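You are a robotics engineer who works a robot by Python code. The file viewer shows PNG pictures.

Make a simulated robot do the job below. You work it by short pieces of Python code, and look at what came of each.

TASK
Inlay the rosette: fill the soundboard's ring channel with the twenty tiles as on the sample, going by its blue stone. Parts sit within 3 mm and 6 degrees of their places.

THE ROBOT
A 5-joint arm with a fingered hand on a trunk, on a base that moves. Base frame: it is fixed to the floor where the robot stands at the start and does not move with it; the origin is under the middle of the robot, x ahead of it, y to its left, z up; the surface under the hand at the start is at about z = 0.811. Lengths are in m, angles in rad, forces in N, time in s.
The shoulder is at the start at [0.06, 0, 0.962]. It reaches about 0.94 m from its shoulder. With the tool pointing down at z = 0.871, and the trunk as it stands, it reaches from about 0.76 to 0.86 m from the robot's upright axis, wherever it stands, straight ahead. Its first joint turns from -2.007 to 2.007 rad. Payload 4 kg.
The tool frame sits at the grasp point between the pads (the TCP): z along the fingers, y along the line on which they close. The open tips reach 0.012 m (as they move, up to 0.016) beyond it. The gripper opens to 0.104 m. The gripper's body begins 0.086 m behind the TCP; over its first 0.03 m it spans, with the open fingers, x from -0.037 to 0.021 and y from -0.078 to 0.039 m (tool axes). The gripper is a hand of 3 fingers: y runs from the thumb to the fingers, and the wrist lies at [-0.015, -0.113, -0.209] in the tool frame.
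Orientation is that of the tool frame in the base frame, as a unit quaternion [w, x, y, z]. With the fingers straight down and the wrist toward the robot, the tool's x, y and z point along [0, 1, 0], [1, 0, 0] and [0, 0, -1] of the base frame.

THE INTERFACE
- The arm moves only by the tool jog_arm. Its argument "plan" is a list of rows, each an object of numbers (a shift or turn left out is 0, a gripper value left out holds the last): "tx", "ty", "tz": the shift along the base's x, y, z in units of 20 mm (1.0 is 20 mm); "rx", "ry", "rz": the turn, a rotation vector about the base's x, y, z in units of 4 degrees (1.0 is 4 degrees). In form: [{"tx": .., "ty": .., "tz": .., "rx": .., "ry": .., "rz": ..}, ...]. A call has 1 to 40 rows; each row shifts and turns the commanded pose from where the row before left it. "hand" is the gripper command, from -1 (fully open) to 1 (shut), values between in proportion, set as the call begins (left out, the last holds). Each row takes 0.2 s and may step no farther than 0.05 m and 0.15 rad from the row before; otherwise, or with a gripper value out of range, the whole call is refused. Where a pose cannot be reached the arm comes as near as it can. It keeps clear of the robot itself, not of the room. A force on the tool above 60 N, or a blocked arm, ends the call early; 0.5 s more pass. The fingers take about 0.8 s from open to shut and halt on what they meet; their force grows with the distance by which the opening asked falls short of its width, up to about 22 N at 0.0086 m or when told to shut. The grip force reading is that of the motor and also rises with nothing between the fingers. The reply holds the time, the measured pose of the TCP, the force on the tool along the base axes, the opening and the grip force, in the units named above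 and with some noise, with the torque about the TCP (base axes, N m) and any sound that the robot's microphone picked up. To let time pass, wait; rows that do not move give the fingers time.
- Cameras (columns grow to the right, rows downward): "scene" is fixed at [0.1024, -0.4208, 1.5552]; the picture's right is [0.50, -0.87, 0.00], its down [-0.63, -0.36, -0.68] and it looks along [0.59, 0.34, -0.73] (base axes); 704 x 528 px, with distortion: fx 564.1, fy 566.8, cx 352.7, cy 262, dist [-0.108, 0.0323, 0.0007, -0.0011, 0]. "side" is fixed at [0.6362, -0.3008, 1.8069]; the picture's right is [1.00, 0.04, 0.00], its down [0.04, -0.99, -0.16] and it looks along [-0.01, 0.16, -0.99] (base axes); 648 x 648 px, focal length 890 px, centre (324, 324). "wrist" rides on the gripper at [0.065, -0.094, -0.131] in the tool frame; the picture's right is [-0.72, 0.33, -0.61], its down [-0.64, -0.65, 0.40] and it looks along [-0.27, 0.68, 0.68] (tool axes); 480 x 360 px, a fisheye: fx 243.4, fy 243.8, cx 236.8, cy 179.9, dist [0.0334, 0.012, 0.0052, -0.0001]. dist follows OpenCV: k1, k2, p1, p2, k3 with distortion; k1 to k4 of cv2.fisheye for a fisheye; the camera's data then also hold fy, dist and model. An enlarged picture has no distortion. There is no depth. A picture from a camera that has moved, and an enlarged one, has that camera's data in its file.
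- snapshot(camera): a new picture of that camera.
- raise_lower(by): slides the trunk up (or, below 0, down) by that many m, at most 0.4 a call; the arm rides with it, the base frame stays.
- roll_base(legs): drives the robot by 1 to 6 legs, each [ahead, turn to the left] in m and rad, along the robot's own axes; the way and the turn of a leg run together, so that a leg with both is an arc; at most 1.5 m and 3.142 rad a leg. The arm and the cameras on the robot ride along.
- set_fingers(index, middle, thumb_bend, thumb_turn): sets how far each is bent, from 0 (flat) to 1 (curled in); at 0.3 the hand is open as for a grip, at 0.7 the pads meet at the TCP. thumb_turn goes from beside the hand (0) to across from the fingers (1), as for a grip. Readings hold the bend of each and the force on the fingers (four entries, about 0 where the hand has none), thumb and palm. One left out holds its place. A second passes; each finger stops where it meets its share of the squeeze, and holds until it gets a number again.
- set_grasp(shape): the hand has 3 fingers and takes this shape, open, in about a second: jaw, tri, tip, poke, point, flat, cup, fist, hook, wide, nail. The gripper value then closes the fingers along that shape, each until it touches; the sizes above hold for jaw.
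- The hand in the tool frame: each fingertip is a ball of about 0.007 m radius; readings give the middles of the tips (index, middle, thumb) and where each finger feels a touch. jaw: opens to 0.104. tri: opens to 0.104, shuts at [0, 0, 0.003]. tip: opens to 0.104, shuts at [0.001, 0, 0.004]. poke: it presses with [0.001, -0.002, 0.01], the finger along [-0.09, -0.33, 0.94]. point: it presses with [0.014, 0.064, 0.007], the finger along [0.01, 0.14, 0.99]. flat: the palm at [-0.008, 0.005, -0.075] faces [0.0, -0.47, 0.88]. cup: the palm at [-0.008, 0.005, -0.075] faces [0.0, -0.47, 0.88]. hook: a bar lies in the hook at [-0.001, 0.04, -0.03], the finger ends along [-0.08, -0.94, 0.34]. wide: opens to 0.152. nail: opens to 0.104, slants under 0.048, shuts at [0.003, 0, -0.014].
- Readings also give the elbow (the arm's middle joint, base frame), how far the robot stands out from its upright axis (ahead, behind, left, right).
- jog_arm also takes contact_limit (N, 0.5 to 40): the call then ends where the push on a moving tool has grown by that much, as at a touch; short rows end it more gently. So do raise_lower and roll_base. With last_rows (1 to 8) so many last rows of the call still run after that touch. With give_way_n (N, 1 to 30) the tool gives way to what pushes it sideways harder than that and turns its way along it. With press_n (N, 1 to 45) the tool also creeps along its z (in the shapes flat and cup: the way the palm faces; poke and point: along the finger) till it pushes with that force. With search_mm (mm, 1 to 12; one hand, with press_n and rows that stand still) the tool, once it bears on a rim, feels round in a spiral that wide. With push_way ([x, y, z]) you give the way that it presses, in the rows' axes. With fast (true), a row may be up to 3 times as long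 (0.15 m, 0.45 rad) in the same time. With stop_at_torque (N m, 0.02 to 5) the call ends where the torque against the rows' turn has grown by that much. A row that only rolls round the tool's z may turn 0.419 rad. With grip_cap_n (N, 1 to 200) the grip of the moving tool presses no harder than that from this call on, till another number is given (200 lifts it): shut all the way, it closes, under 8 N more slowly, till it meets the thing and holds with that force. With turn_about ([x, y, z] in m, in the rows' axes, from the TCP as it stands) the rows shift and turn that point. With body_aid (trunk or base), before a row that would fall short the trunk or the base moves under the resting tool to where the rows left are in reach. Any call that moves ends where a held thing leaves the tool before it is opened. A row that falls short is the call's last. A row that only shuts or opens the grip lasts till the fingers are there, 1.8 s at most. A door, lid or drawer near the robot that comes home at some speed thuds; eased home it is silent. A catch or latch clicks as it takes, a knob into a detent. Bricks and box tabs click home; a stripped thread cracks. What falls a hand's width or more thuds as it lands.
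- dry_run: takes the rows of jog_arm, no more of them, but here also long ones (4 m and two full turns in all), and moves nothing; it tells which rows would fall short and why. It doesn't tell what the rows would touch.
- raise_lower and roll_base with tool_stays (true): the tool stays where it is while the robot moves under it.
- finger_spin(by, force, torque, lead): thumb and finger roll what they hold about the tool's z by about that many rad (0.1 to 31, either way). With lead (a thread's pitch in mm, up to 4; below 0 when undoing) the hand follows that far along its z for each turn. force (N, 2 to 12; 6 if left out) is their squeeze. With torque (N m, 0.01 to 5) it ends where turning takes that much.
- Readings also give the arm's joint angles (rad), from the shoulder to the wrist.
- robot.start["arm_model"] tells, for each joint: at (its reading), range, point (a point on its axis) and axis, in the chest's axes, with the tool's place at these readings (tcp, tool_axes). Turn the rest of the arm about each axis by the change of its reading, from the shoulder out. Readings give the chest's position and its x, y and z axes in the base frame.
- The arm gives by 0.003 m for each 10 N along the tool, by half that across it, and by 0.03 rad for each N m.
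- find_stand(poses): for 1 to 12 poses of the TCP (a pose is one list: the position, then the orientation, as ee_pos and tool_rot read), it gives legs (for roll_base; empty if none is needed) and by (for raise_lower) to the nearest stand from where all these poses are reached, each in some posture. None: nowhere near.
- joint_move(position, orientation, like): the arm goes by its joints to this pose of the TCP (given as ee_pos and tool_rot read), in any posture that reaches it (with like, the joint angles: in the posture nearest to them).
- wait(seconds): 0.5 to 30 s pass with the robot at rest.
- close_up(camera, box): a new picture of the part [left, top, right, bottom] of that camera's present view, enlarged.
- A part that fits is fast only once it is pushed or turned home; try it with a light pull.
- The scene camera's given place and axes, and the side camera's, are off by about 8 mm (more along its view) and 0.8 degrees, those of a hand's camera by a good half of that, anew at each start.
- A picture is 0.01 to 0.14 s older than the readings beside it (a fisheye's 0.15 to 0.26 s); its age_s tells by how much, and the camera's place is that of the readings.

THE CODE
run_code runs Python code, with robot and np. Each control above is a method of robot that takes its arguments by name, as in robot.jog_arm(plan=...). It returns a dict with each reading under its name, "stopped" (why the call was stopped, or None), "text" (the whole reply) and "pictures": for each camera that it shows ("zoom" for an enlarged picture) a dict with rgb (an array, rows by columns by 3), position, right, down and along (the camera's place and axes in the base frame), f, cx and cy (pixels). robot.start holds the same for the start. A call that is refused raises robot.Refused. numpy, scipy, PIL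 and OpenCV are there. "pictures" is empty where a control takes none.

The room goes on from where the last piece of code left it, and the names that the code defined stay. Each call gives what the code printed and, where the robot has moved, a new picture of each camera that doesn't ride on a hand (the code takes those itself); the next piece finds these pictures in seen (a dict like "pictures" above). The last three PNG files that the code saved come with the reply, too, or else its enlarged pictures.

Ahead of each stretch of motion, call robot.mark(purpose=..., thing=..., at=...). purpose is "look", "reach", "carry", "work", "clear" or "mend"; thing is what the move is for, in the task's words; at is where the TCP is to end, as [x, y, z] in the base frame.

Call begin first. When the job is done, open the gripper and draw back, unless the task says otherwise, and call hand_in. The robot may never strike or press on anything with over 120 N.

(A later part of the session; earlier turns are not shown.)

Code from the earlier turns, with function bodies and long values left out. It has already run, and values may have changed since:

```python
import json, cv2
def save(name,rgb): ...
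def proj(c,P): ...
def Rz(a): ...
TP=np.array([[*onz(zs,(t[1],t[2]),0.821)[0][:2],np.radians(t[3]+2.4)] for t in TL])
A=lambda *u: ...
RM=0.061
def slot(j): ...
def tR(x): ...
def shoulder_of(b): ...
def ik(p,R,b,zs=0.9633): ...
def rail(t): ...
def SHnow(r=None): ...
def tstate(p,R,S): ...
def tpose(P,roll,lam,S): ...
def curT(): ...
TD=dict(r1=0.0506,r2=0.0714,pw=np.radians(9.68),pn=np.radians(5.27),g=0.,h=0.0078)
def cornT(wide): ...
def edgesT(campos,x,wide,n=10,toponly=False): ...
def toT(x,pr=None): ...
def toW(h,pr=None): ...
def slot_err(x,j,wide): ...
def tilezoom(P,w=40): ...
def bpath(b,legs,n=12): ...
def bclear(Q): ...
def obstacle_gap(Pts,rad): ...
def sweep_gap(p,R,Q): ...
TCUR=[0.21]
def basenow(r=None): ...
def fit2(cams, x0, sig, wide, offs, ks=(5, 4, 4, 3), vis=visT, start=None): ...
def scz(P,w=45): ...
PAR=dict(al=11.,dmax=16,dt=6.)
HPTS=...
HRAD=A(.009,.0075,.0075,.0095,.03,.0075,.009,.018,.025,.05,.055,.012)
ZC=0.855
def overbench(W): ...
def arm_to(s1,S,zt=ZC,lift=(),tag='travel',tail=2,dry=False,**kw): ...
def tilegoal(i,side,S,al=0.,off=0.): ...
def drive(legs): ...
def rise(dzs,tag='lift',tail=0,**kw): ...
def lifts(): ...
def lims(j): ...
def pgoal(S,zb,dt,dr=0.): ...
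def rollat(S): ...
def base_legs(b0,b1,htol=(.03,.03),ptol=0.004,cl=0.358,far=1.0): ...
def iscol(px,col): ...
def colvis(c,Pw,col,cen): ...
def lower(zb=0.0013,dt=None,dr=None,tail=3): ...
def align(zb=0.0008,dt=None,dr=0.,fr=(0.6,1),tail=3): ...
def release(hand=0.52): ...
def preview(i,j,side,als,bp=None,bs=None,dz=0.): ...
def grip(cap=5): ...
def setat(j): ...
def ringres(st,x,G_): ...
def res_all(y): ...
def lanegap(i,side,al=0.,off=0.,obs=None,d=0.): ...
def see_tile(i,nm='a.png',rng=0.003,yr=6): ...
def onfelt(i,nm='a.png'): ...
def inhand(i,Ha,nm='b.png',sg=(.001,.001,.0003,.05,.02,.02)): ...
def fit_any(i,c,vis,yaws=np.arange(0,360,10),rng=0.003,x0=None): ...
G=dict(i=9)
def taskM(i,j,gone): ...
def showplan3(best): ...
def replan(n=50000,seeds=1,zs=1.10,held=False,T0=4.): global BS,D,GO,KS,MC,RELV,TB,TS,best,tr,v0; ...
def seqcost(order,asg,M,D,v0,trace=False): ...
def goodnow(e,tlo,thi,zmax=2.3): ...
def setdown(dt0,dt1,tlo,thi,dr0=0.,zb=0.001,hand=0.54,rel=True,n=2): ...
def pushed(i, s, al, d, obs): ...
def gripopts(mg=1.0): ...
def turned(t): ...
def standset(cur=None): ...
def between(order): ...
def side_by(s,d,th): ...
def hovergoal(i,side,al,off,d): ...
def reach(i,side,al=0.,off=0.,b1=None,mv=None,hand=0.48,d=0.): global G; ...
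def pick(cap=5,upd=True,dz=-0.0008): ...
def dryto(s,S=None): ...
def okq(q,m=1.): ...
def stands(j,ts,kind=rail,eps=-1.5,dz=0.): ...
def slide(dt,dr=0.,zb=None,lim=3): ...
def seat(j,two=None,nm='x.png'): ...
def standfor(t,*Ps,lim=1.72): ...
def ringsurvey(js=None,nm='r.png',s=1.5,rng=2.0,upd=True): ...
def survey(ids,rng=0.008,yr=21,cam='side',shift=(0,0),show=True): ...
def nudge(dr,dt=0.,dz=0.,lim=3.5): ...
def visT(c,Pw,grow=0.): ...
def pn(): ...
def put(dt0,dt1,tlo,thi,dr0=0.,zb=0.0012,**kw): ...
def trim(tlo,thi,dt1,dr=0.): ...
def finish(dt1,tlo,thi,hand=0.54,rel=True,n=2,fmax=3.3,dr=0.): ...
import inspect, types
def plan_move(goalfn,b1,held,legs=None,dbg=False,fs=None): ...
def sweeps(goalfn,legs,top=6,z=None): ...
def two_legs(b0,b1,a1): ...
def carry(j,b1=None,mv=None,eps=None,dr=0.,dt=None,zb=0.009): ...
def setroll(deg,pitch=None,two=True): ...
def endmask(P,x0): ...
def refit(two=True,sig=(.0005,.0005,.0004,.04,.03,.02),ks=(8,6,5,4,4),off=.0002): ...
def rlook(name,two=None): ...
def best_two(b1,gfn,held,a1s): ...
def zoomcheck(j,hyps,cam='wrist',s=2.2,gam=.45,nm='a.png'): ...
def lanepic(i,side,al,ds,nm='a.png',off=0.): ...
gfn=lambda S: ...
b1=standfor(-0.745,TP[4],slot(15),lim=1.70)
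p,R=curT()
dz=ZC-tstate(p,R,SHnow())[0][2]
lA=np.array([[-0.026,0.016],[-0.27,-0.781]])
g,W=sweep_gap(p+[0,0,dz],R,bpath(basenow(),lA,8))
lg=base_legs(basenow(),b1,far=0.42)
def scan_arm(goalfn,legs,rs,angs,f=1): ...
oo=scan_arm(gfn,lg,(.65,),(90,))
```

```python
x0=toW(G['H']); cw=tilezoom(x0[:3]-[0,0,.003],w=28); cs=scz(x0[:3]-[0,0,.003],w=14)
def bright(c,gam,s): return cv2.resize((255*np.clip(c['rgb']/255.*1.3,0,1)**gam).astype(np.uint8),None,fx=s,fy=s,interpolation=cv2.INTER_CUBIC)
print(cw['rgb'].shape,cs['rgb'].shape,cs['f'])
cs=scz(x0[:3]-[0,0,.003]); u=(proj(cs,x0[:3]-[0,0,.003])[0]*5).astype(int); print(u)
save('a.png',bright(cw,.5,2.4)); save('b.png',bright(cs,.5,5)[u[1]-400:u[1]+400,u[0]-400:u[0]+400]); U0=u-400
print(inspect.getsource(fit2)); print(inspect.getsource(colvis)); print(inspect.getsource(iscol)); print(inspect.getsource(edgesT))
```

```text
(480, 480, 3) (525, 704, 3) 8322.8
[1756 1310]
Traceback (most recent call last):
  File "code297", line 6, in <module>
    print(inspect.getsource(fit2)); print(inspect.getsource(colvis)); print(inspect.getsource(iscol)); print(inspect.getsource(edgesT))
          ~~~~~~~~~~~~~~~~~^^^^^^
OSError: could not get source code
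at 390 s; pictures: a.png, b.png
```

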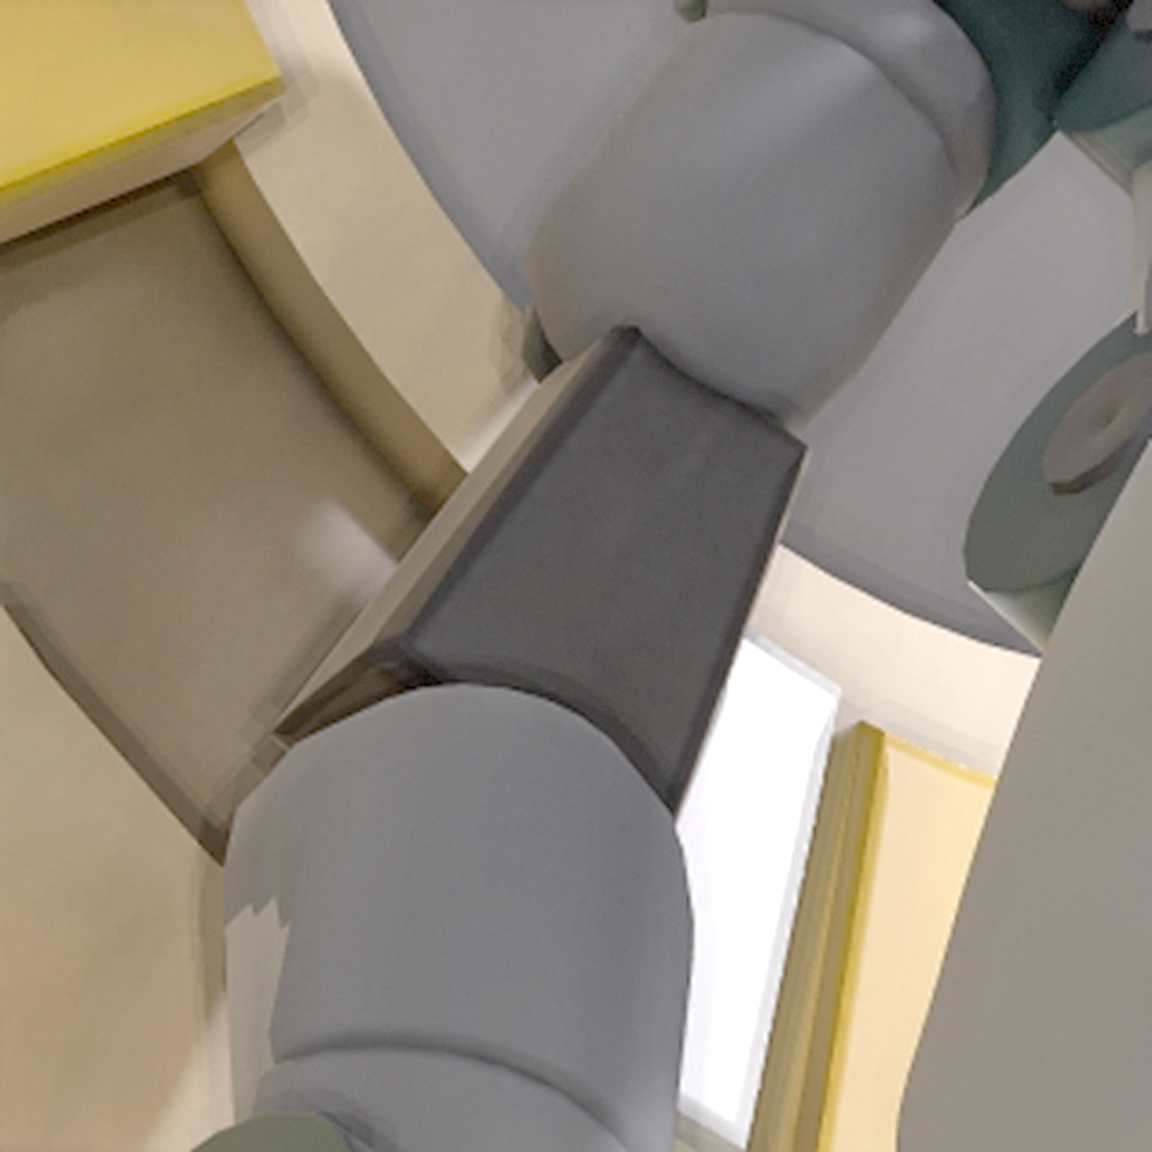

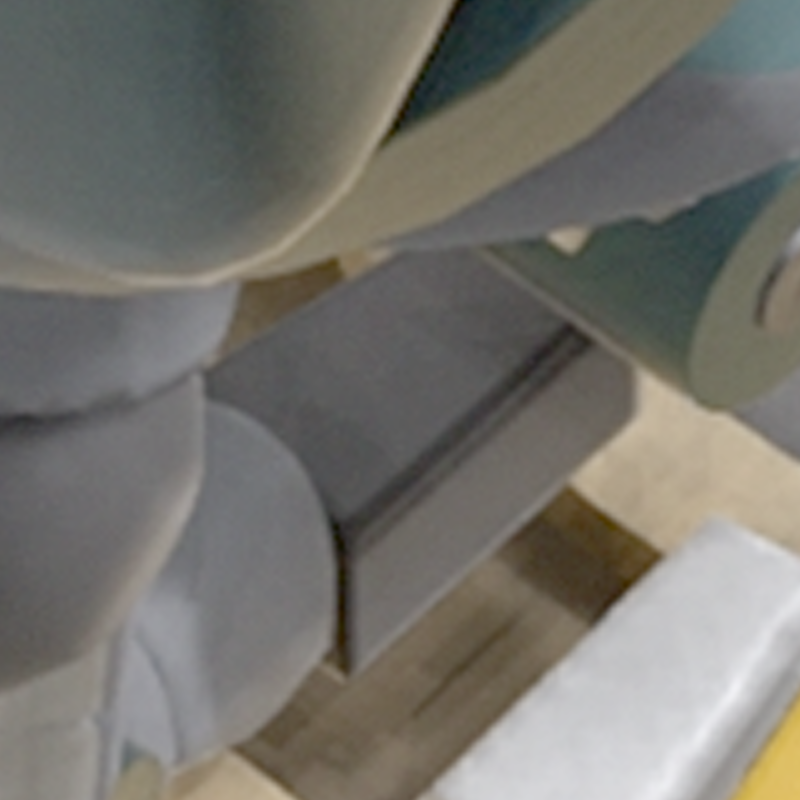

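```python
from scipy.optimize import least_squares
print(cornT(False))
def KP(x,wide,nm):
    # nm: o/i (outer, inner), l/r (ccw, cw), t/b (top, bottom)
    r_=TD['r2'] if nm[0]=='o' else TD['r1']; a=(TD['pw'] if wide else TD['pn'])*(1 if nm[1]=='l' else -1)
    return x[:3]+tR(x)@A(r_*np.cos(a)-RM,r_*np.sin(a),0 if nm[2]=='t' else -TD['h'])
def manfit(x0,wide,obs,sig=(.002,.002,.002,.1,.1,.05)):
    def res(y):
        x=y[:6]; o=[]
        for n,(c,s,u0,items) in enumerate(obs):
            off=y[6:8] if n else 0*y[6:8]; mm=np.linalg.norm(c['position']-x0[:3])/c['f']*1000/s
            pj_=lambda nm:(proj(c,KP(x,wide,nm))[0]+.5)*s-.5-u0+off/mm
            for nm,u in items:
                if len(nm)==3: o+=list((pj_(nm)-u)*mm/.15)
                else: a,b=pj_(nm[:3]),pj_(nm[4:]); t=(b-a)/np.linalg.norm(b-a); o.append(((a-u)@[-t[1],t[0]])*mm/.08)
        return np.r_[o,(x-x0)/sig,y[6:8]/.2]
    q=least_squares(res,np.r_[x0,0,0],x_scale=np.r_[sig,1,1]); print('res',q.fun[:-8].round(1),'off',q.x[6:].round(2)); return q.x[:6]
x=manfit(x0,False,[(cw,2.4,A(0,0),[('orb',(272,735)),('irt',(630,324)),('ilt',(808,447)),('ilt-olt',(677,818)),('irb-orb',(470,470)),('irb-orb',(560,365)),('ort-orb',(330,680))]),
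  (cs,5,U0,[('olb',(349,678)),('ilb',(637,412)),('irt-ort',(215,362)),('irt-ort',(385,258)),('olb-ilb',(500,545))])])
print(slot_err(x0,15,False)); print(slot_err(x,15,False))
```

```text
[[ 0.0101  0.0066  0.    ]
 [-0.0106  0.0046  0.    ]
 [-0.0106 -0.0046  0.    ]
 [ 0.0101 -0.0066  0.    ]]
res [-1.   0.8 -0.7 -4.2  1.3  1.5  0.7 -1.9  1.4 -0.8  0.3  0.9  1.3  2.5  1.3  1.2  0.8] off [-0.06 -0.15]
{'rad': np.float64(0.22), 'tan': np.float64(-3.52), 'yaw': np.float64(2.7), 'roll': np.float64(4.7), 'pitch': np.float64(-3.4), 'z': [10.0, 8.7, 7.9, 9.0]}
{'rad': np.float64(0.63), 'tan': np.float64(-3.19), 'yaw': np.float64(2.3), 'roll': np.float64(6.7), 'pitch': np.float64(-2.1), 'z': [9.9, 8.9, 7.8, 8.4]}
at 390 s; pictures: none, as the robot has not moved
```

```python
x=manfit(x0,False,[(cw,2.4,A(0,0),[('orb',(272,735)),('ilt',(808,447)),('ilt-olt',(677,818)),('irb-orb',(470,470)),('irb-orb',(560,365)),('ort-orb',(330,680))]),
  (cs,5,U0,[('olb',(349,678)),('ilb',(637,412)),('irt-ort',(215,362)),('irt-ort',(385,258)),('olb-ilb',(500,545))])])
print(slot_err(x,15,False)); G['H']=toT(x); HM=G['H']
lower(zb=0.0013,dt=-0.0017,dr=0.0002)
print('manual H:',slot_err(toW(HM),15,False))
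```

```text
res [-0.5  0.6  1.5 -0.1  0.7 -1.7  1.9 -0.1  0.6  0.7  1.3  2.2  1.   1.5  0.7] off [-0.08  0.03]
{'rad': np.float64(0.56), 'tan': np.float64(-3.21), 'yaw': np.float64(2.5), 'roll': np.float64(7.5), 'pitch': np.float64(-2.0), 'z': [10.2, 9.2, 8.0, 8.4]}
   step [-0.12 -1.6  -6.67] [-0.9   0.06]
lower t 391.3 rows 6 F [-0.4, -0.1, -0.9] ff [3.0, 0.1, 3.1] w 0.017  
   mot 2.9 I [2.6, 14.5, -13.2] T [2.7, -18.2, -14.5] touch [[2.6, 10.2, -14.1], None, [2.0, -11.2, -15.0]]
   low15 fit (65, 0.19) dx [-0.6  0.7  0.1  0.5  0.9  0.2] reading-located [-0.8  0.4 -0.1]
   held ([1.83, -2.55, -15.85], [16.5, 2.1, -174.0]) {'inl': 33, 'n': [35, 3], 'off': [[-0.06, 0.12]], 'bias': [-0.3, 0.7], 'sd': [0.25, 0.18, 0.27, 0.33, 0.76, 0.89]}
    {'rad': -1.3, 'tan': -0.33, 'yaw': -0.7, 'roll': 7.0, 'pitch': -2.3, 'z': [4.2, 3.1, 2.0, 2.6]}
manual H: {'rad': np.float64(-1.26), 'tan': np.float64(-0.13), 'yaw': np.float64(-1.0), 'roll': np.float64(7.3), 'pitch': np.float64(-2.1), 'z': [4.2, 3.2, 2.0, 2.5]}
at 391 s; pictures: scene, side, x.png
```

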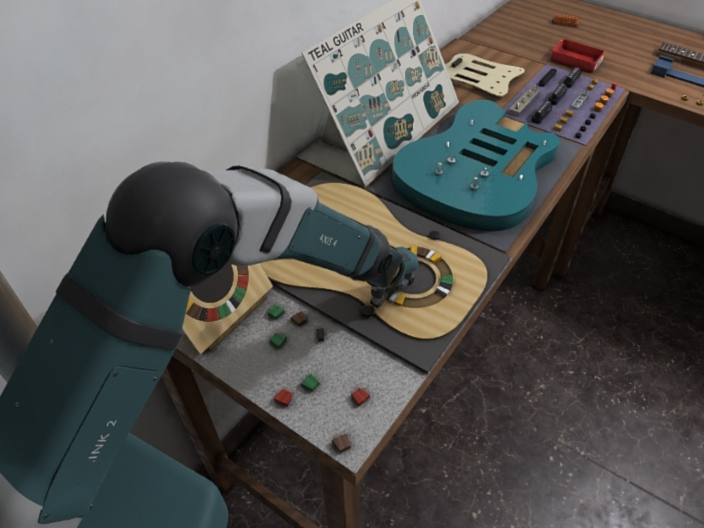

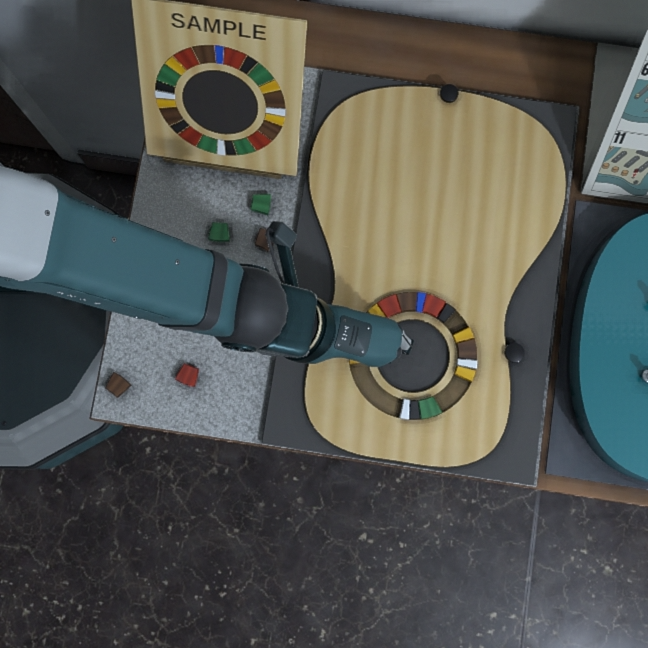

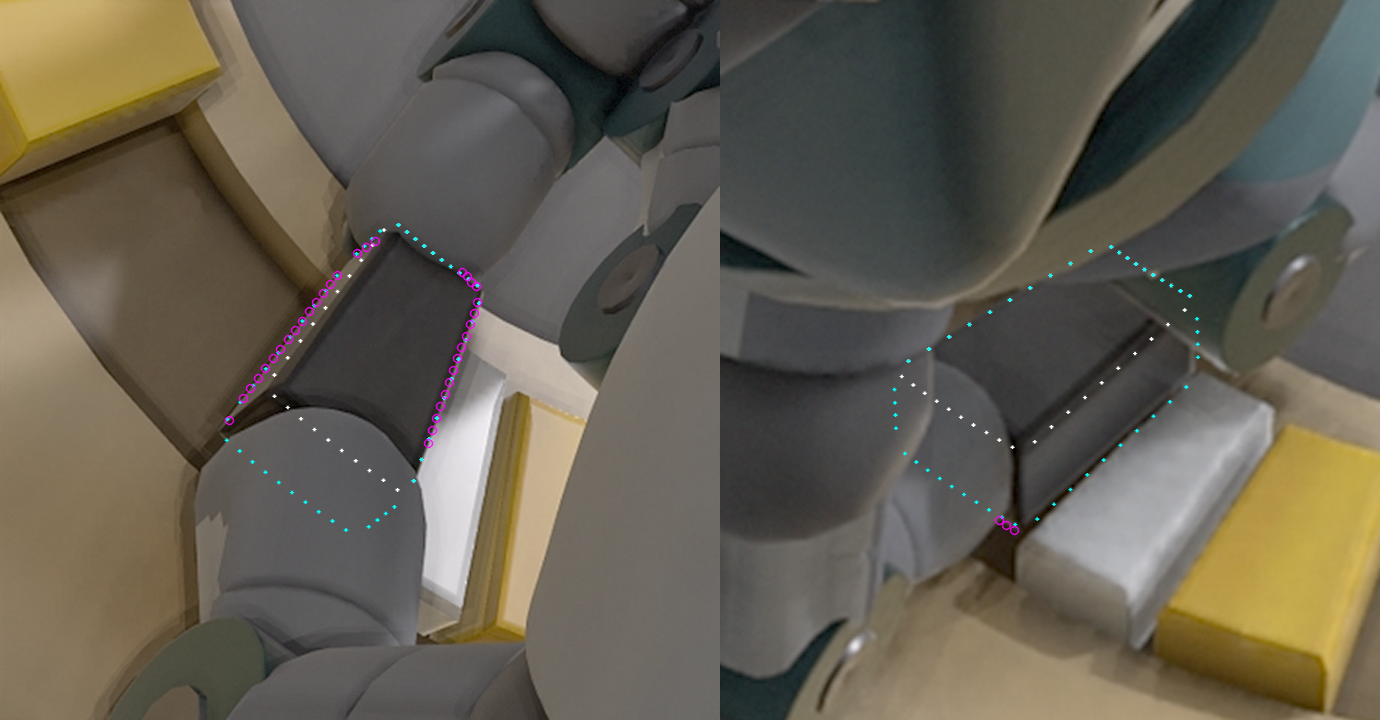

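```python
G['H']=HM
align(zb=0.0011,dt=-0.0004,dr=-0.0002,fr=(.5,1))
print('manual H:',slot_err(toW(HM),15,False))
```

```text
step [-0.95  0.64 -0.85] [ 1.1 -0. ]
align t 392.4 rows 5 F [0.3, -0.2, 0.8] ff [3.0, 0.0, 3.0] w 0.017  
   mot 3.5 I [2.6, 14.5, -13.2] T [2.7, -18.2, -14.5] touch [[2.5, 10.3, -13.3], None, [1.6, -11.6, -15.0]]
   mean force [0.11, 0.11, -0.01]
   al15 fit (60, 0.28) dx [ 0.6  0.8 -0.9  0.9  1.1 -0.1] reading-located [-0.   0.9 -1.3]
   held ([1.67, -2.37, -15.55], [16.4, 1.1, -174.2]) {'inl': 41, 'n': [35, 9], 'off': [[0.1, 0.19]], 'bias': [-0.3, 1.4], 'sd': [0.21, 0.13, 0.21, 0.32, 0.75, 0.87]}
    {'rad': 0.06, 'tan': -0.7, 'yaw': 0.2, 'roll': 7.1, 'pitch': -1.5, 'z': [3.8, 3.1, 1.9, 2.2]}
manual H: {'rad': np.float64(0.37), 'tan': np.float64(-0.6), 'yaw': np.float64(-0.1), 'roll': np.float64(7.7), 'pitch': np.float64(-1.9), 'z': [4.3, 3.4, 2.1, 2.5]}
at 392 s; pictures: scene, side, x.png
```

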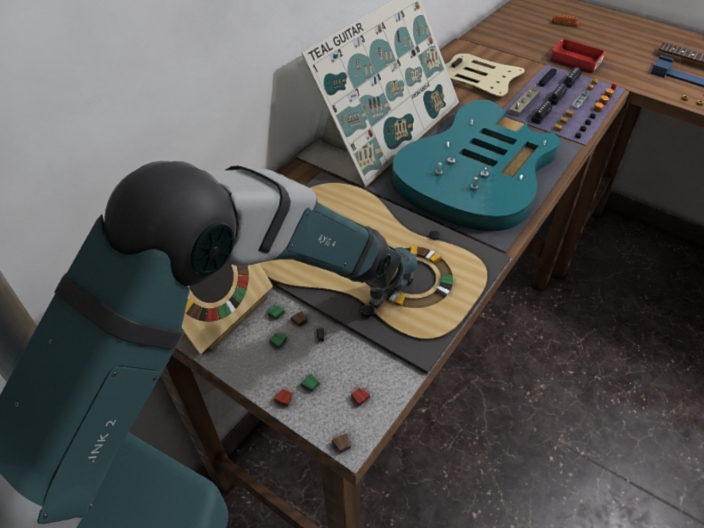

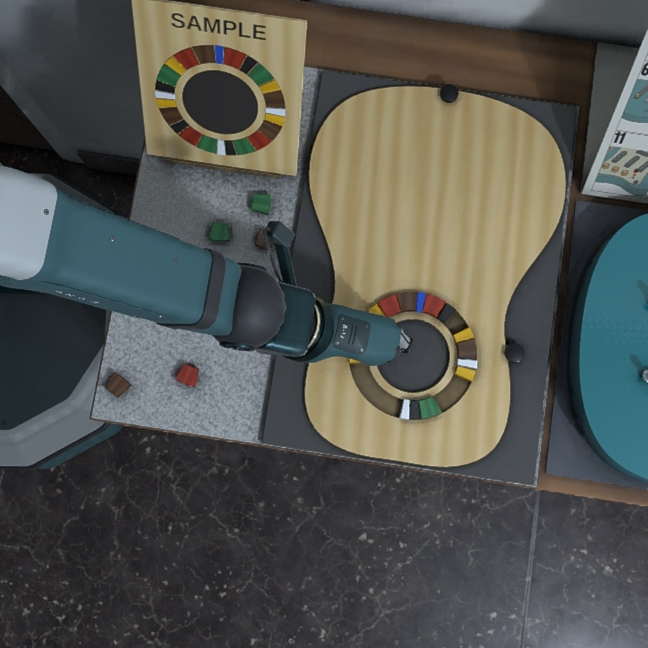

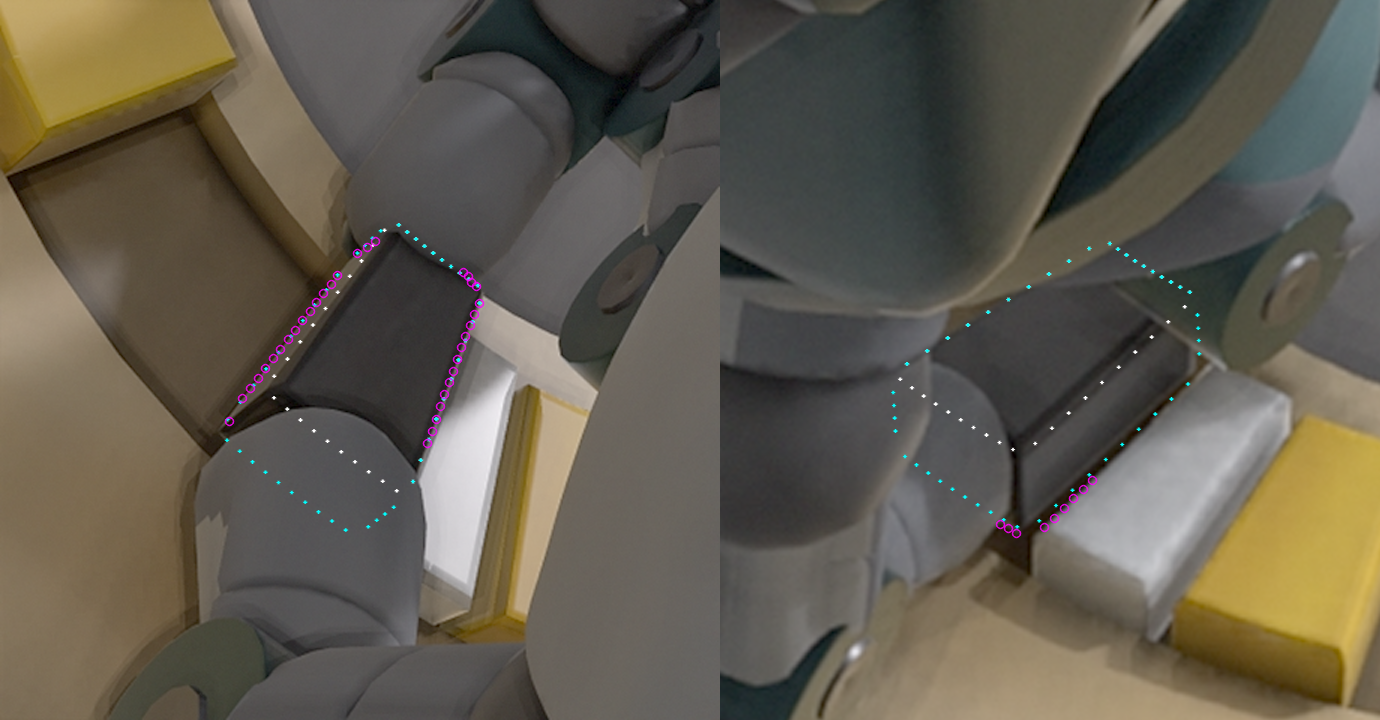

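```python
release(0.54)
```

```text
open t 393.8 rows 3 F [1.0, -1.2, 0.1] ff [0.1, 0.1, 0.0] w 0.0235  
   mot 0.1 I [3.0, 20.4, -12.2] T [3.2, -20.7, -15.5] touch -
   open15 fit (59, 0.3) dx [ 1.2  0.6 -0.6  0.9  1.2  0. ] reading-located [-0.1  0.9 -1.1]
   seated? {'rad': -0.78, 'tan': -0.97, 'yaw': 0.2, 'roll': 0.9, 'pitch': -2.1, 'z': [-2.7, -3.5, -3.6, -2.9]} {'inl': 42, 'n': [42, 0], 'off': [[-0.0, -0.0]], 'bias': [-1.0, -0.0], 'sd': [0.93, 0.74, 1.33, 0.68, 1.08, 2.48]}
at 394 s; pictures: scene, side, x.png
```

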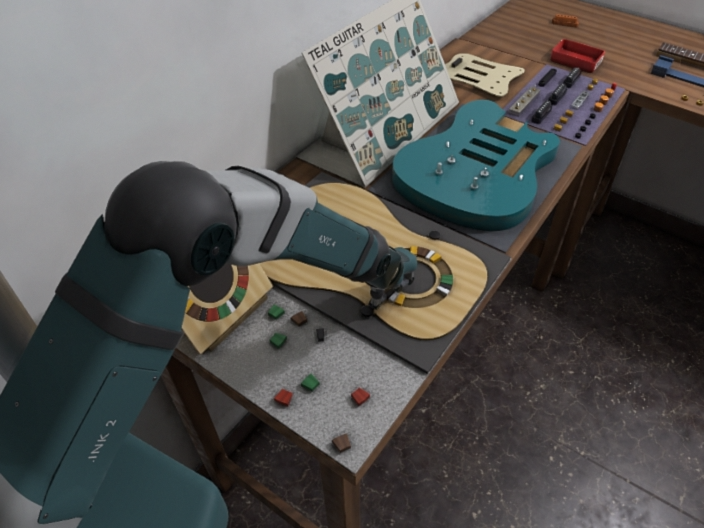

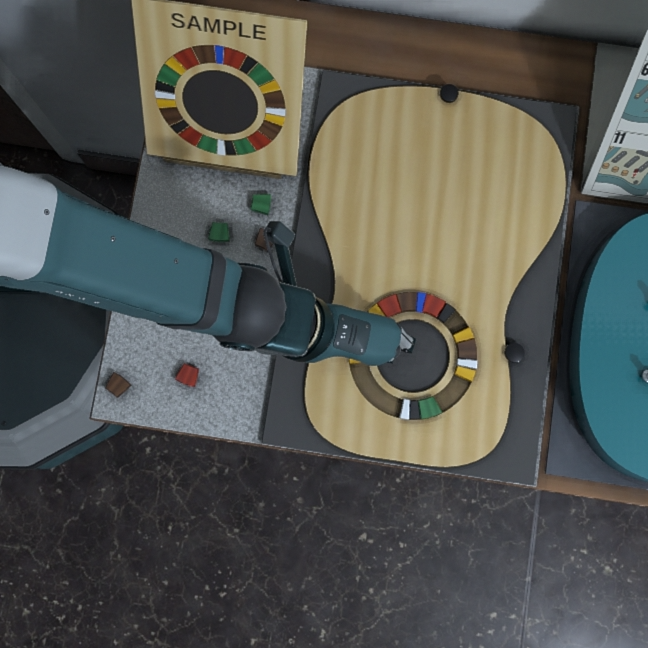

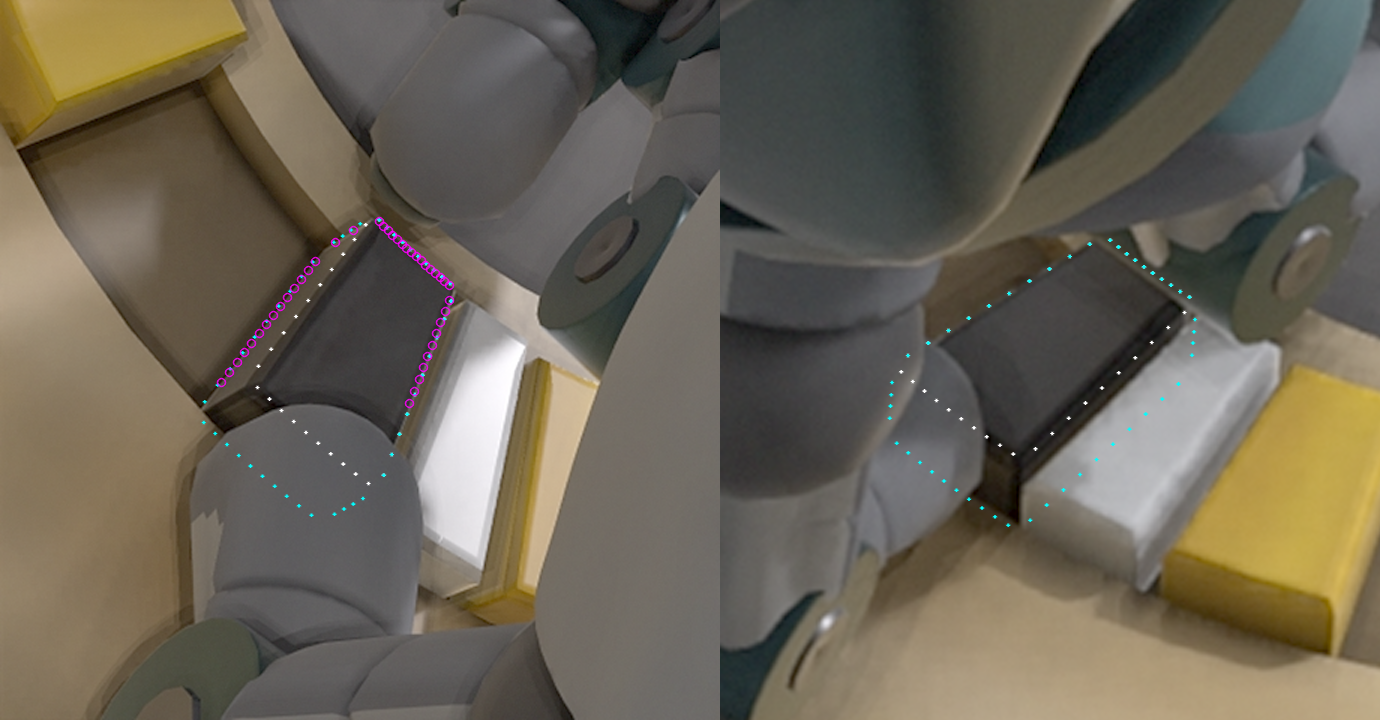

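```python
survey([5],rng=0.008,yr=21,shift=(0.009,-0.002)); a1=cv2.imread('a.png')
survey([6],rng=0.008,yr=21,cam='scene',shift=(0.001,-0.005)); a2=cv2.imread('a.png')
cv2.imwrite('a.png',np.hstack([a1,a2])); print(TP[5],TP[6])
replan(n=50000,seeds=3)
```

```text
tile 5 moved [ 8.8 -0.7] 14.2 57 [61]
tile 6 moved [ 1.5 -6.5] 0.4 69 [70]
[ 0.5009 -0.0356  4.6982] [ 0.4593 -0.1255  1.4042]
[66.5, 66.5, 66.5, 66.5]
cost 66.5 moves 7 dist 4.82
 tile  4 green  slot  2 s0 al  10 off  0.0 sw   0  t -0.74C tau    3   -> t -0.15  tau   -2  
 tile 11 brown  slot 13 s1 al   5 off  0.0 sw   0  t -0.15  tau    7F  -> t -0.27  tau    9  
 tile 19 black  slot 12 s0 al   0 off  0.0 sw   0  t -0.27  tau    8   -> t -0.06  tau   15F 
 tile  3 red    slot 11 s1 al   0 off  0.0 sw   0  t -0.06  tau   -3   -> t -0.06  tau   -3  
 tile  6 green  slot 16 s0 al   0 off  0.0 sw   0  t -0.06  tau   -5   -> t  0.84T tau  -12  
 tile  5 green  slot 10 s1 al   5 off  0.0 sw   0  t  0.15  tau   -2   -> t  0.15  tau   -4  
 tile  8 brown  slot  6 s0 al  10 off  0.0 sw   0  t  0.15  tau    8   -> t -0.75  tau   15  
 tile  1 red    slot  7 s1 al   0 off  0.0 sw   0  t -0.75  tau   -6   -> t  0.66T tau   -7
at 394 s; pictures: a.png
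```

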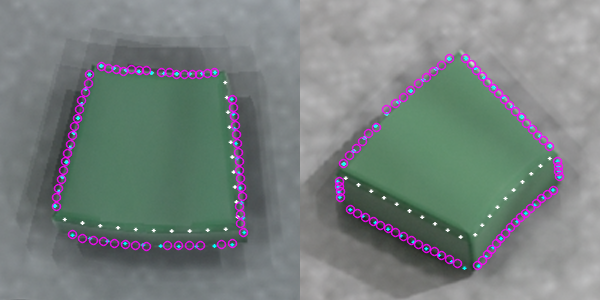

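```python
preview(4,2,0,(8,10,12),None,rail(-0.15))
S=SHnow(); pg,Rg=tpose(*tilegoal(4,0,S,np.radians(10),0)[0],S); print('gap to sample',obstacle_gap(pg+HPTS@Rg.T,HRAD), [round(obstacle_gap((pg+HPTS@Rg.T)[k:k+1],HRAD[k:k+1]),3) for k in range(12)])
arm_to(hovergoal(4,0,10,0,0)(S),S,lift=lifts(),dry=True); None
```

```text
al 8 tau   4.4 ok [-1.71, 0.66, 2.07, -0.26, 0.13, 0.42] tau  -5.3 ok [-1.22, 0.98, 1.31, 0.18, -0.14, 0.6] {'mat': 3.0}
al 10 tau   2.9 ok [-1.71, 0.65, 2.07, -0.26, 0.09, 0.42] tau  -6.9 ok [-1.22, 0.98, 1.31, 0.17, -0.19, 0.6] {'mat': 3.2}
al 12 tau   1.4 ok [-1.71, 0.65, 2.07, -0.25, 0.05, 0.42] tau  -8.4 ok [-1.23, 0.98, 1.31, 0.17, -0.23, 0.6] {'mat': 3.5}
gap to sample 0.01852364004513147 [np.float64(0.022), np.float64(0.019), np.float64(0.019), np.float64(0.023), np.float64(0.025), np.float64(0.027), np.float64(0.032), np.float64(0.045), np.float64(0.035), np.float64(0.074), np.float64(0.118), np.float64(0.034)]
   travel rows 9 gap 0.028 floor 0.016
at 394 s; pictures: scene, side
```

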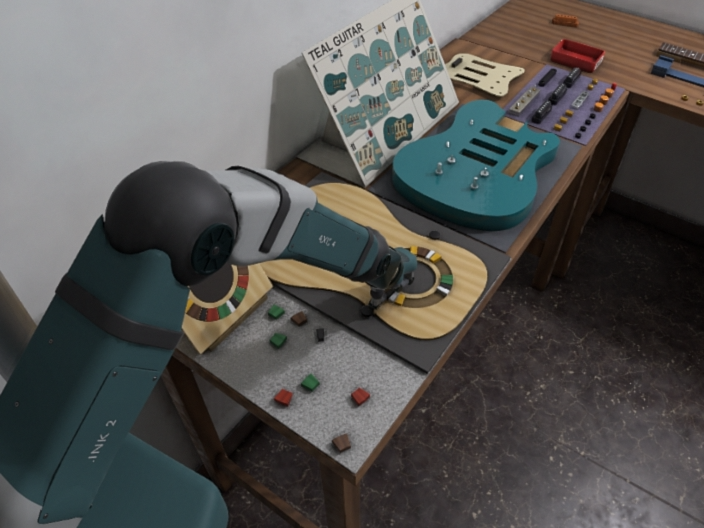

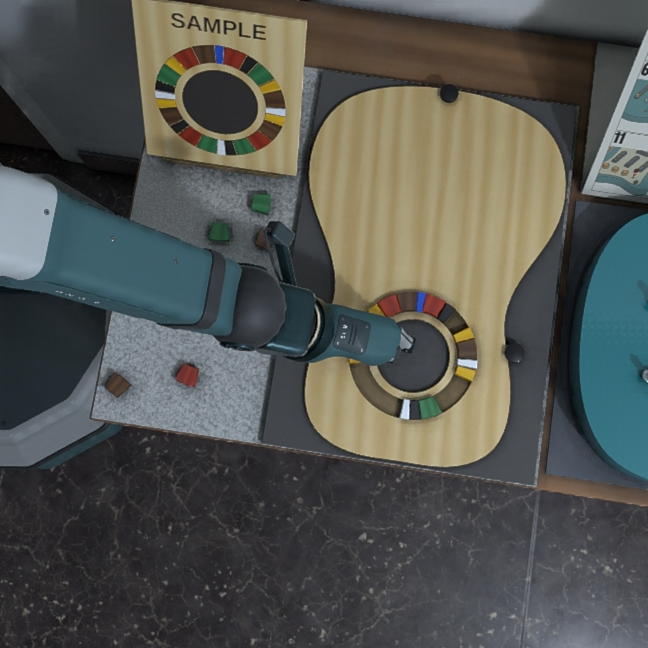

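```python
reach(4,0,al=10,hand=0.48)
```

```text
travel rows 9 gap 0.028 floor 0.016
travel t 396.1 rows 11 F [-0.1, -0.4, -1.9] ff [0.1, 0.1, 0.0] w 0.0267  
   hover4 fit (91, 0.47) dx [-0.8  1.  -2.1  0.5 -0.4 -0.7] reading-located [-1.6  0.1 -1.9]
   tile 4 moved [-0.01  0.28] 0.0 [46, 40] [46]
   pin err along -0.41 across -0.26 z 18.37 [ 0.23 -0.04]
   tau 2.9 lanes {'mat': 3.2} ik [-1.71  0.66  2.07 -0.26  0.09  0.42  0.  ]
at 396 s; pictures: scene, side, a.png
```

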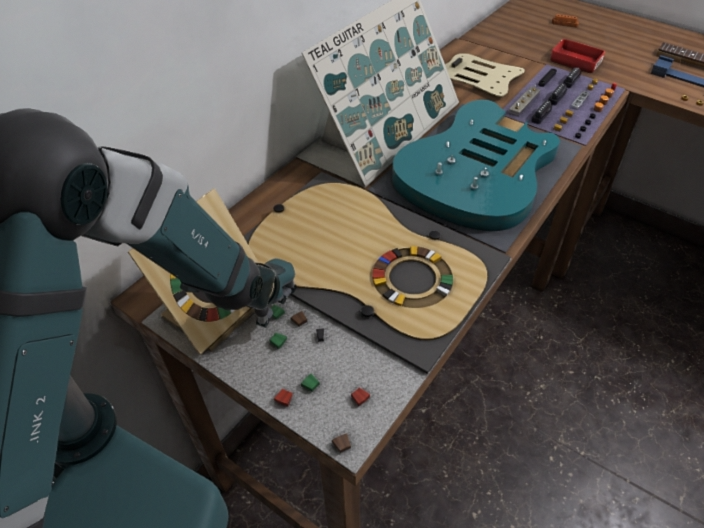

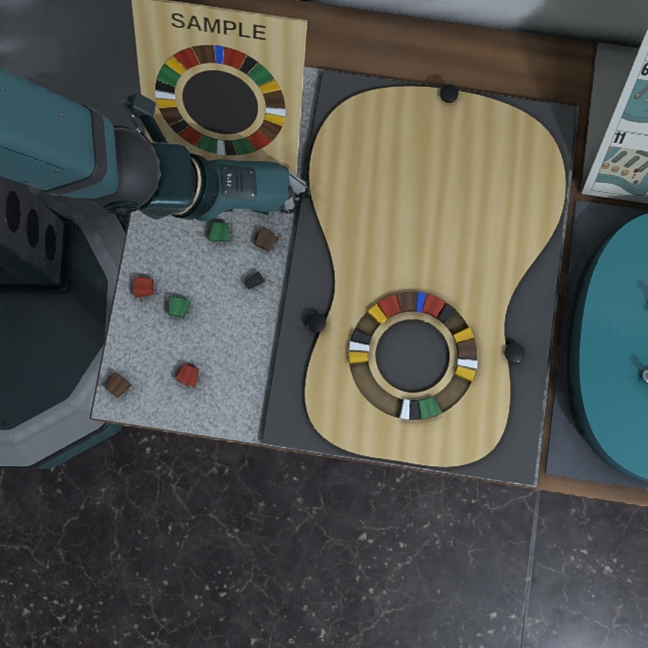

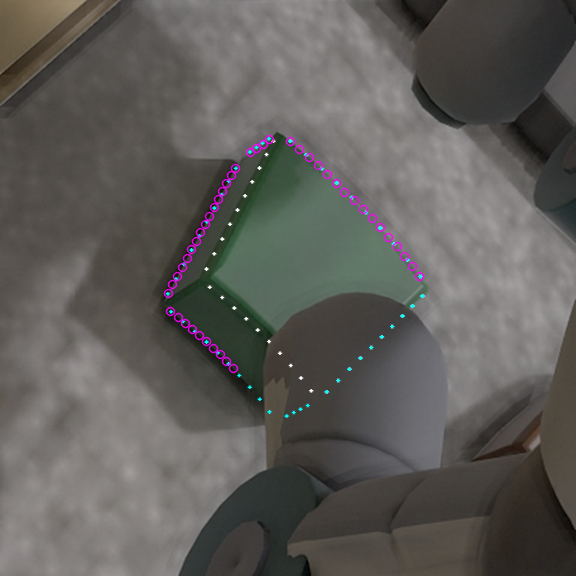

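```python
ringsurvey(upd=False)
setat(2); pick()
stands(2,(-0.21,-0.18,-0.15,-0.12,-0.09,-0.06))
```

```text
tan 0:+0.0 1:+0.6 3:+0.6 4:-0.4 5:-0.9 8:-0.0 9:-0.1 14:+1.5 15:+0.3 17:-1.9 18:-1.4 19:-0.9
   step [  0.37   0.58 -18.96] [-0.25  0.04]
down t 397.5 rows 4 F [0.4, 1.2, 0.7] ff [0.0, 0.0, 0.0] w 0.0267  
press t 398.4 rows 3 F [-0.7, 0.2, 3.1] ff [0.5, 0.1, 2.1] w 0.0269  
   mot 0.2 I [2.5, 20.6, -14.2] T [2.0, -22.4, -15.9] touch [[5.9, 16.8, -5.5], None, [-2.2, -23.8, -7.6]]
   down4 fit (79, 0.57) dx [-0.3 -0.2  0.   1.1 -0.7 -0.5] reading-located [-1.5 -0.1 -1.8]
   pin err along 0.62 across 1.96 z -1.87 [-0.07 -0.2 ]
shut t 399.5 rows 3 F [-1.9, 0.2, 2.8] ff [3.4, 0.0, 6.6] w 0.0176  
   mot 5.5 I [2.6, 14.9, -14.5] T [1.9, -18.7, -14.4] touch [[2.7, 9.9, -13.7], None, [0.5, -15.0, -10.5]]
   shut4 fit (68, 0.47) dx [-1.  -0.4  0.2  1.1 -0.9 -0. ] reading-located [-1.8 -0.1 -1.6]
   on felt ([-0.64, -3.05, -17.26], [1.0, -3.3, 6.4]) [37, 40, 38, 40] [40]
lift t 400.9 rows 6 F [0.2, 0.5, -0.8] ff [5.2, 0.0, 5.4] w 0.016  
   mot 5.4 I [3.2, 14.7, -12.9] T [1.9, -16.9, -14.7] touch [[3.1, 9.8, -13.1], None, [1.2, -10.7, -12.4]]
   lift4 fit (107, 0.48) dx [-0.6 -0.  -0.3  1.6 -1.3 -0.2] reading-located [-1.1  0.1 -1. ]
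   held ([-0.11, -2.62, -17.11], [1.3, -5.5, 5.0]) [38, 38] [40]
t -0.21 tau -6.2 roll -11.4 ok [-1.31  1.06  1.15  0.25 -0.17  0.62]
t -0.18 tau -4.5 roll -9.8 ok [-1.27  1.02  1.23  0.22 -0.12  0.61]
t -0.15 tau -2.9 roll -8.2 ok [-1.22  0.98  1.31  0.18 -0.08  0.6 ]
t -0.12 tau -1.3 roll -6.6 ok [-1.17  0.94  1.39  0.14 -0.03  0.58]
t -0.09 tau 0.2 roll -5.0 ok [-1.13  0.91  1.47  0.09  0.01  0.56]
t -0.06 tau 1.8 roll -3.4 ok [-1.08  0.87  1.56  0.05  0.06  0.55]
at 401 s; pictures: scene, side, r.png, y.png
```

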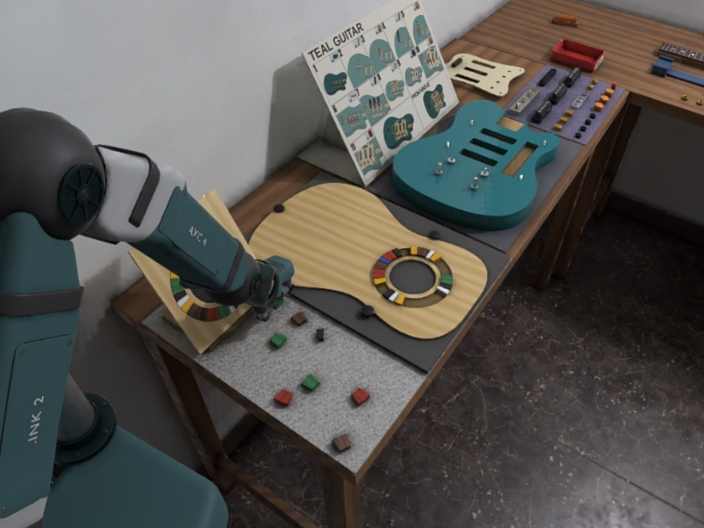

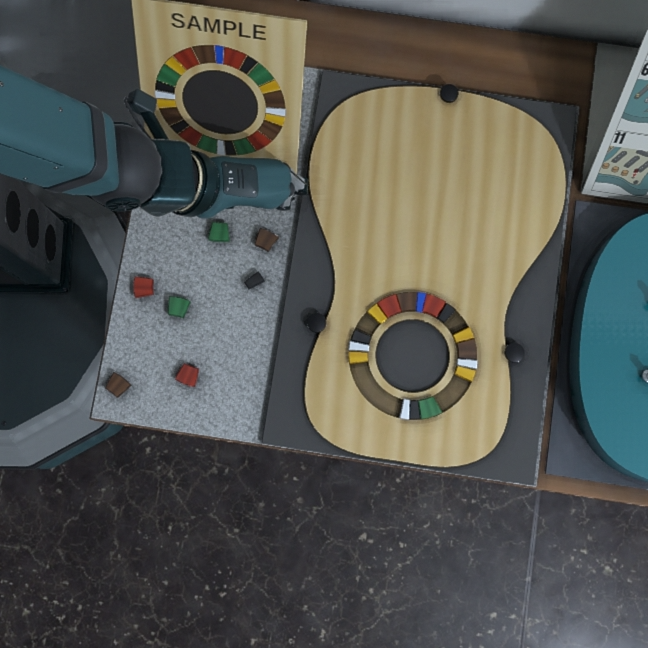

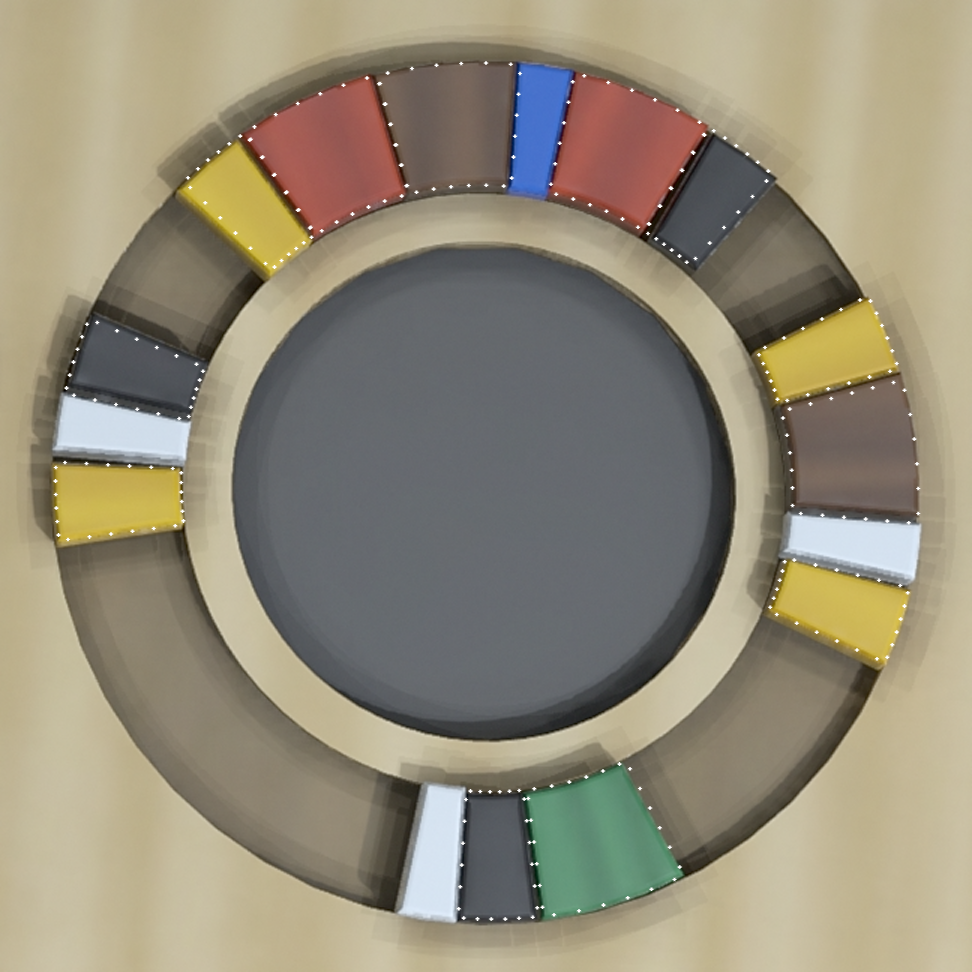

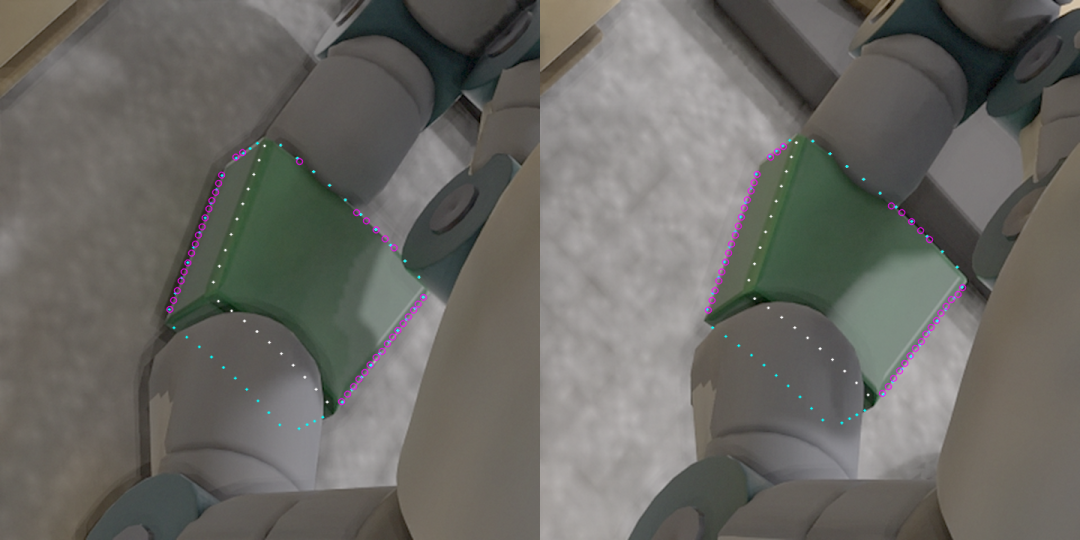

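```python
replan(n=40000,seeds=2,held=True)
PAR['dt']=4.; replan(n=40000,seeds=2,held=True); PAR['dt']=6.
```

```text
[66.8, 66.8, 66.8]
cost 66.8 moves 7 dist 4.82
 tile  4 green  slot  2 s0 al   0 off  0.0 sw   0  t -0.74C tau    5   -> t -0.15  tau   -3  
 tile 11 brown  slot 13 s1 al   5 off  0.0 sw   0  t -0.15  tau    7F  -> t -0.27  tau    9  
 tile 19 black  slot 12 s0 al   0 off  0.0 sw   0  t -0.27  tau    8   -> t -0.06  tau   15F 
 tile  3 red    slot 11 s1 al   0 off  0.0 sw   0  t -0.06  tau   -3   -> t -0.06  tau   -3  
 tile  6 green  slot 16 s0 al   0 off  0.0 sw   0  t -0.06  tau   -5   -> t  0.84T tau  -12  
 tile  5 green  slot 10 s1 al   5 off  0.0 sw   0  t  0.15  tau   -2   -> t  0.15  tau   -4  
 tile  8 brown  slot  6 s0 al  10 off  0.0 sw   0  t  0.15  tau    8   -> t -0.75  tau   15  
 tile  1 red    slot  7 s1 al   0 off  0.0 sw   0  t -0.75  tau   -6   -> t  0.66T tau   -7  
[71.9, 71.9, 71.9]
cost 71.9 moves 7 dist 4.88
 tile  4 green  slot  2 s0 al   0 off  0.0 sw   0  t -0.74C tau    5   -> t -0.06  tau    2  
 tile 11 brown  slot 13 s1 al  15 off  0.0 sw   0  t -0.06  tau    9F  -> t -0.21  tau   10  
 tile 19 black  slot 12 s0 al   5 off  0.0 sw   0  t -0.21  tau    8   -> t -0.06  tau   14F 
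 tile  3 red    slot 11 s1 al   0 off  0.0 sw   0  t -0.06  tau   -3   -> t -0.06  tau   -3  
 tile  6 green  slot 16 s0 al   5 off  0.0 sw   0  t -0.06  tau   -9   -> t  0.84T tau  -13  
 tile  5 green  slot 10 s1 al   5 off  0.0 sw   0  t  0.15  tau   -2   -> t  0.15  tau   -4  
 tile  8 brown  slot  6 s0 al  10 off  0.0 sw   0  t  0.15  tau    8   -> t -0.75  tau   15  
 tile  1 red    slot  7 s1 al   0 off  0.0 sw   0  t -0.75  tau   -6   -> t  0.66T tau   -7
at 401 s; pictures: none, as the robot has not moved
```

```python
b1=rail(-0.065); G['j']=2; G['eps']=np.radians(-1.5); print(lims(2)); gfn=lambda S:pgoal(S,0.009,-0.0002,0.010)
lg=base_legs(basenow(),b1,far=0.42); print(lg, bclear(bpath(basenow(),lg,4))[0].round(3)); mv=plan_move(gfn,None,True,legs=lg,dbg=True)
```

```text
(-0.0001200000000000001, -0.00028, -0.00175, 0.00175)
[[ 0.1513 -0.1784]
 [ 0.5188  1.4084]] [0.365 0.361 0.359 0.358 0.359 0.358 0.358 0.359 0.362]
1.24 [ 0.42 -0.05  0.86] -0.08 0.095 -0.011 0.036 0.053
legs [[0.151, -0.178], [0.519, 1.408]] end [ 0.269 -0.602 -0.309] arm before 0.14 after 0.40 gap 0.095 over bench -0.011 from [ 0.42 -0.05] to [ 0.4  -0.23] roll [-0.09 -0.08 -0.04] rows 5 14 ik [-1.11  0.88  1.5   0.09  0.04  0.56  0.  ]
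at 401 s; pictures: none, as the robot has not moved
```

```python
oo=scan_arm(gfn,lg,(.53,.58,.63,.68),(88,90,92,94,96),f=0.5)
p,R=curT(); b0=basenow(); l=Rz(-b0[2])[:2,:2]@(tstate(p,R,SHnow())[0][:2]-b0[:2]); print('now',np.hypot(*l),np.degrees(np.arctan2(l[1],l[0])))
l=Rz(-b1[2])[:2,:2]@(slot(2)[:2]-b1[:2]); print('end',np.hypot(*l),np.degrees(np.arctan2(l[1],l[0])))
```

```text
r 0.53 88: g0.083 b-0.022  90: g0.067 b-0.003  92: g0.050 b0.015  94: g0.034 b0.007  96: g0.017 b-0.011 
r 0.58 88: g0.067 b-0.026  90: g0.063 b-0.006  92: g0.046 b0.015  94: g0.029 b0.014  96: g0.012 b-0.006 
r 0.63 88: g0.025 b-0.030  90: g0.021 b-0.008  92: g0.017 b0.014  94: g0.014 b0.021  96: g0.012 b-0.001 
r 0.68 88: g-0.009 b-0.034  90: g-0.010 b-0.010  92: g-0.014 b0.014  94: g-0.017 b0.028  96: g-0.019 b0.004 
now 0.5253157585098842 93.61181273945157
end 0.6929027718780713 59.23793942145881
at 401 s; pictures: none, as the robot has not moved
```

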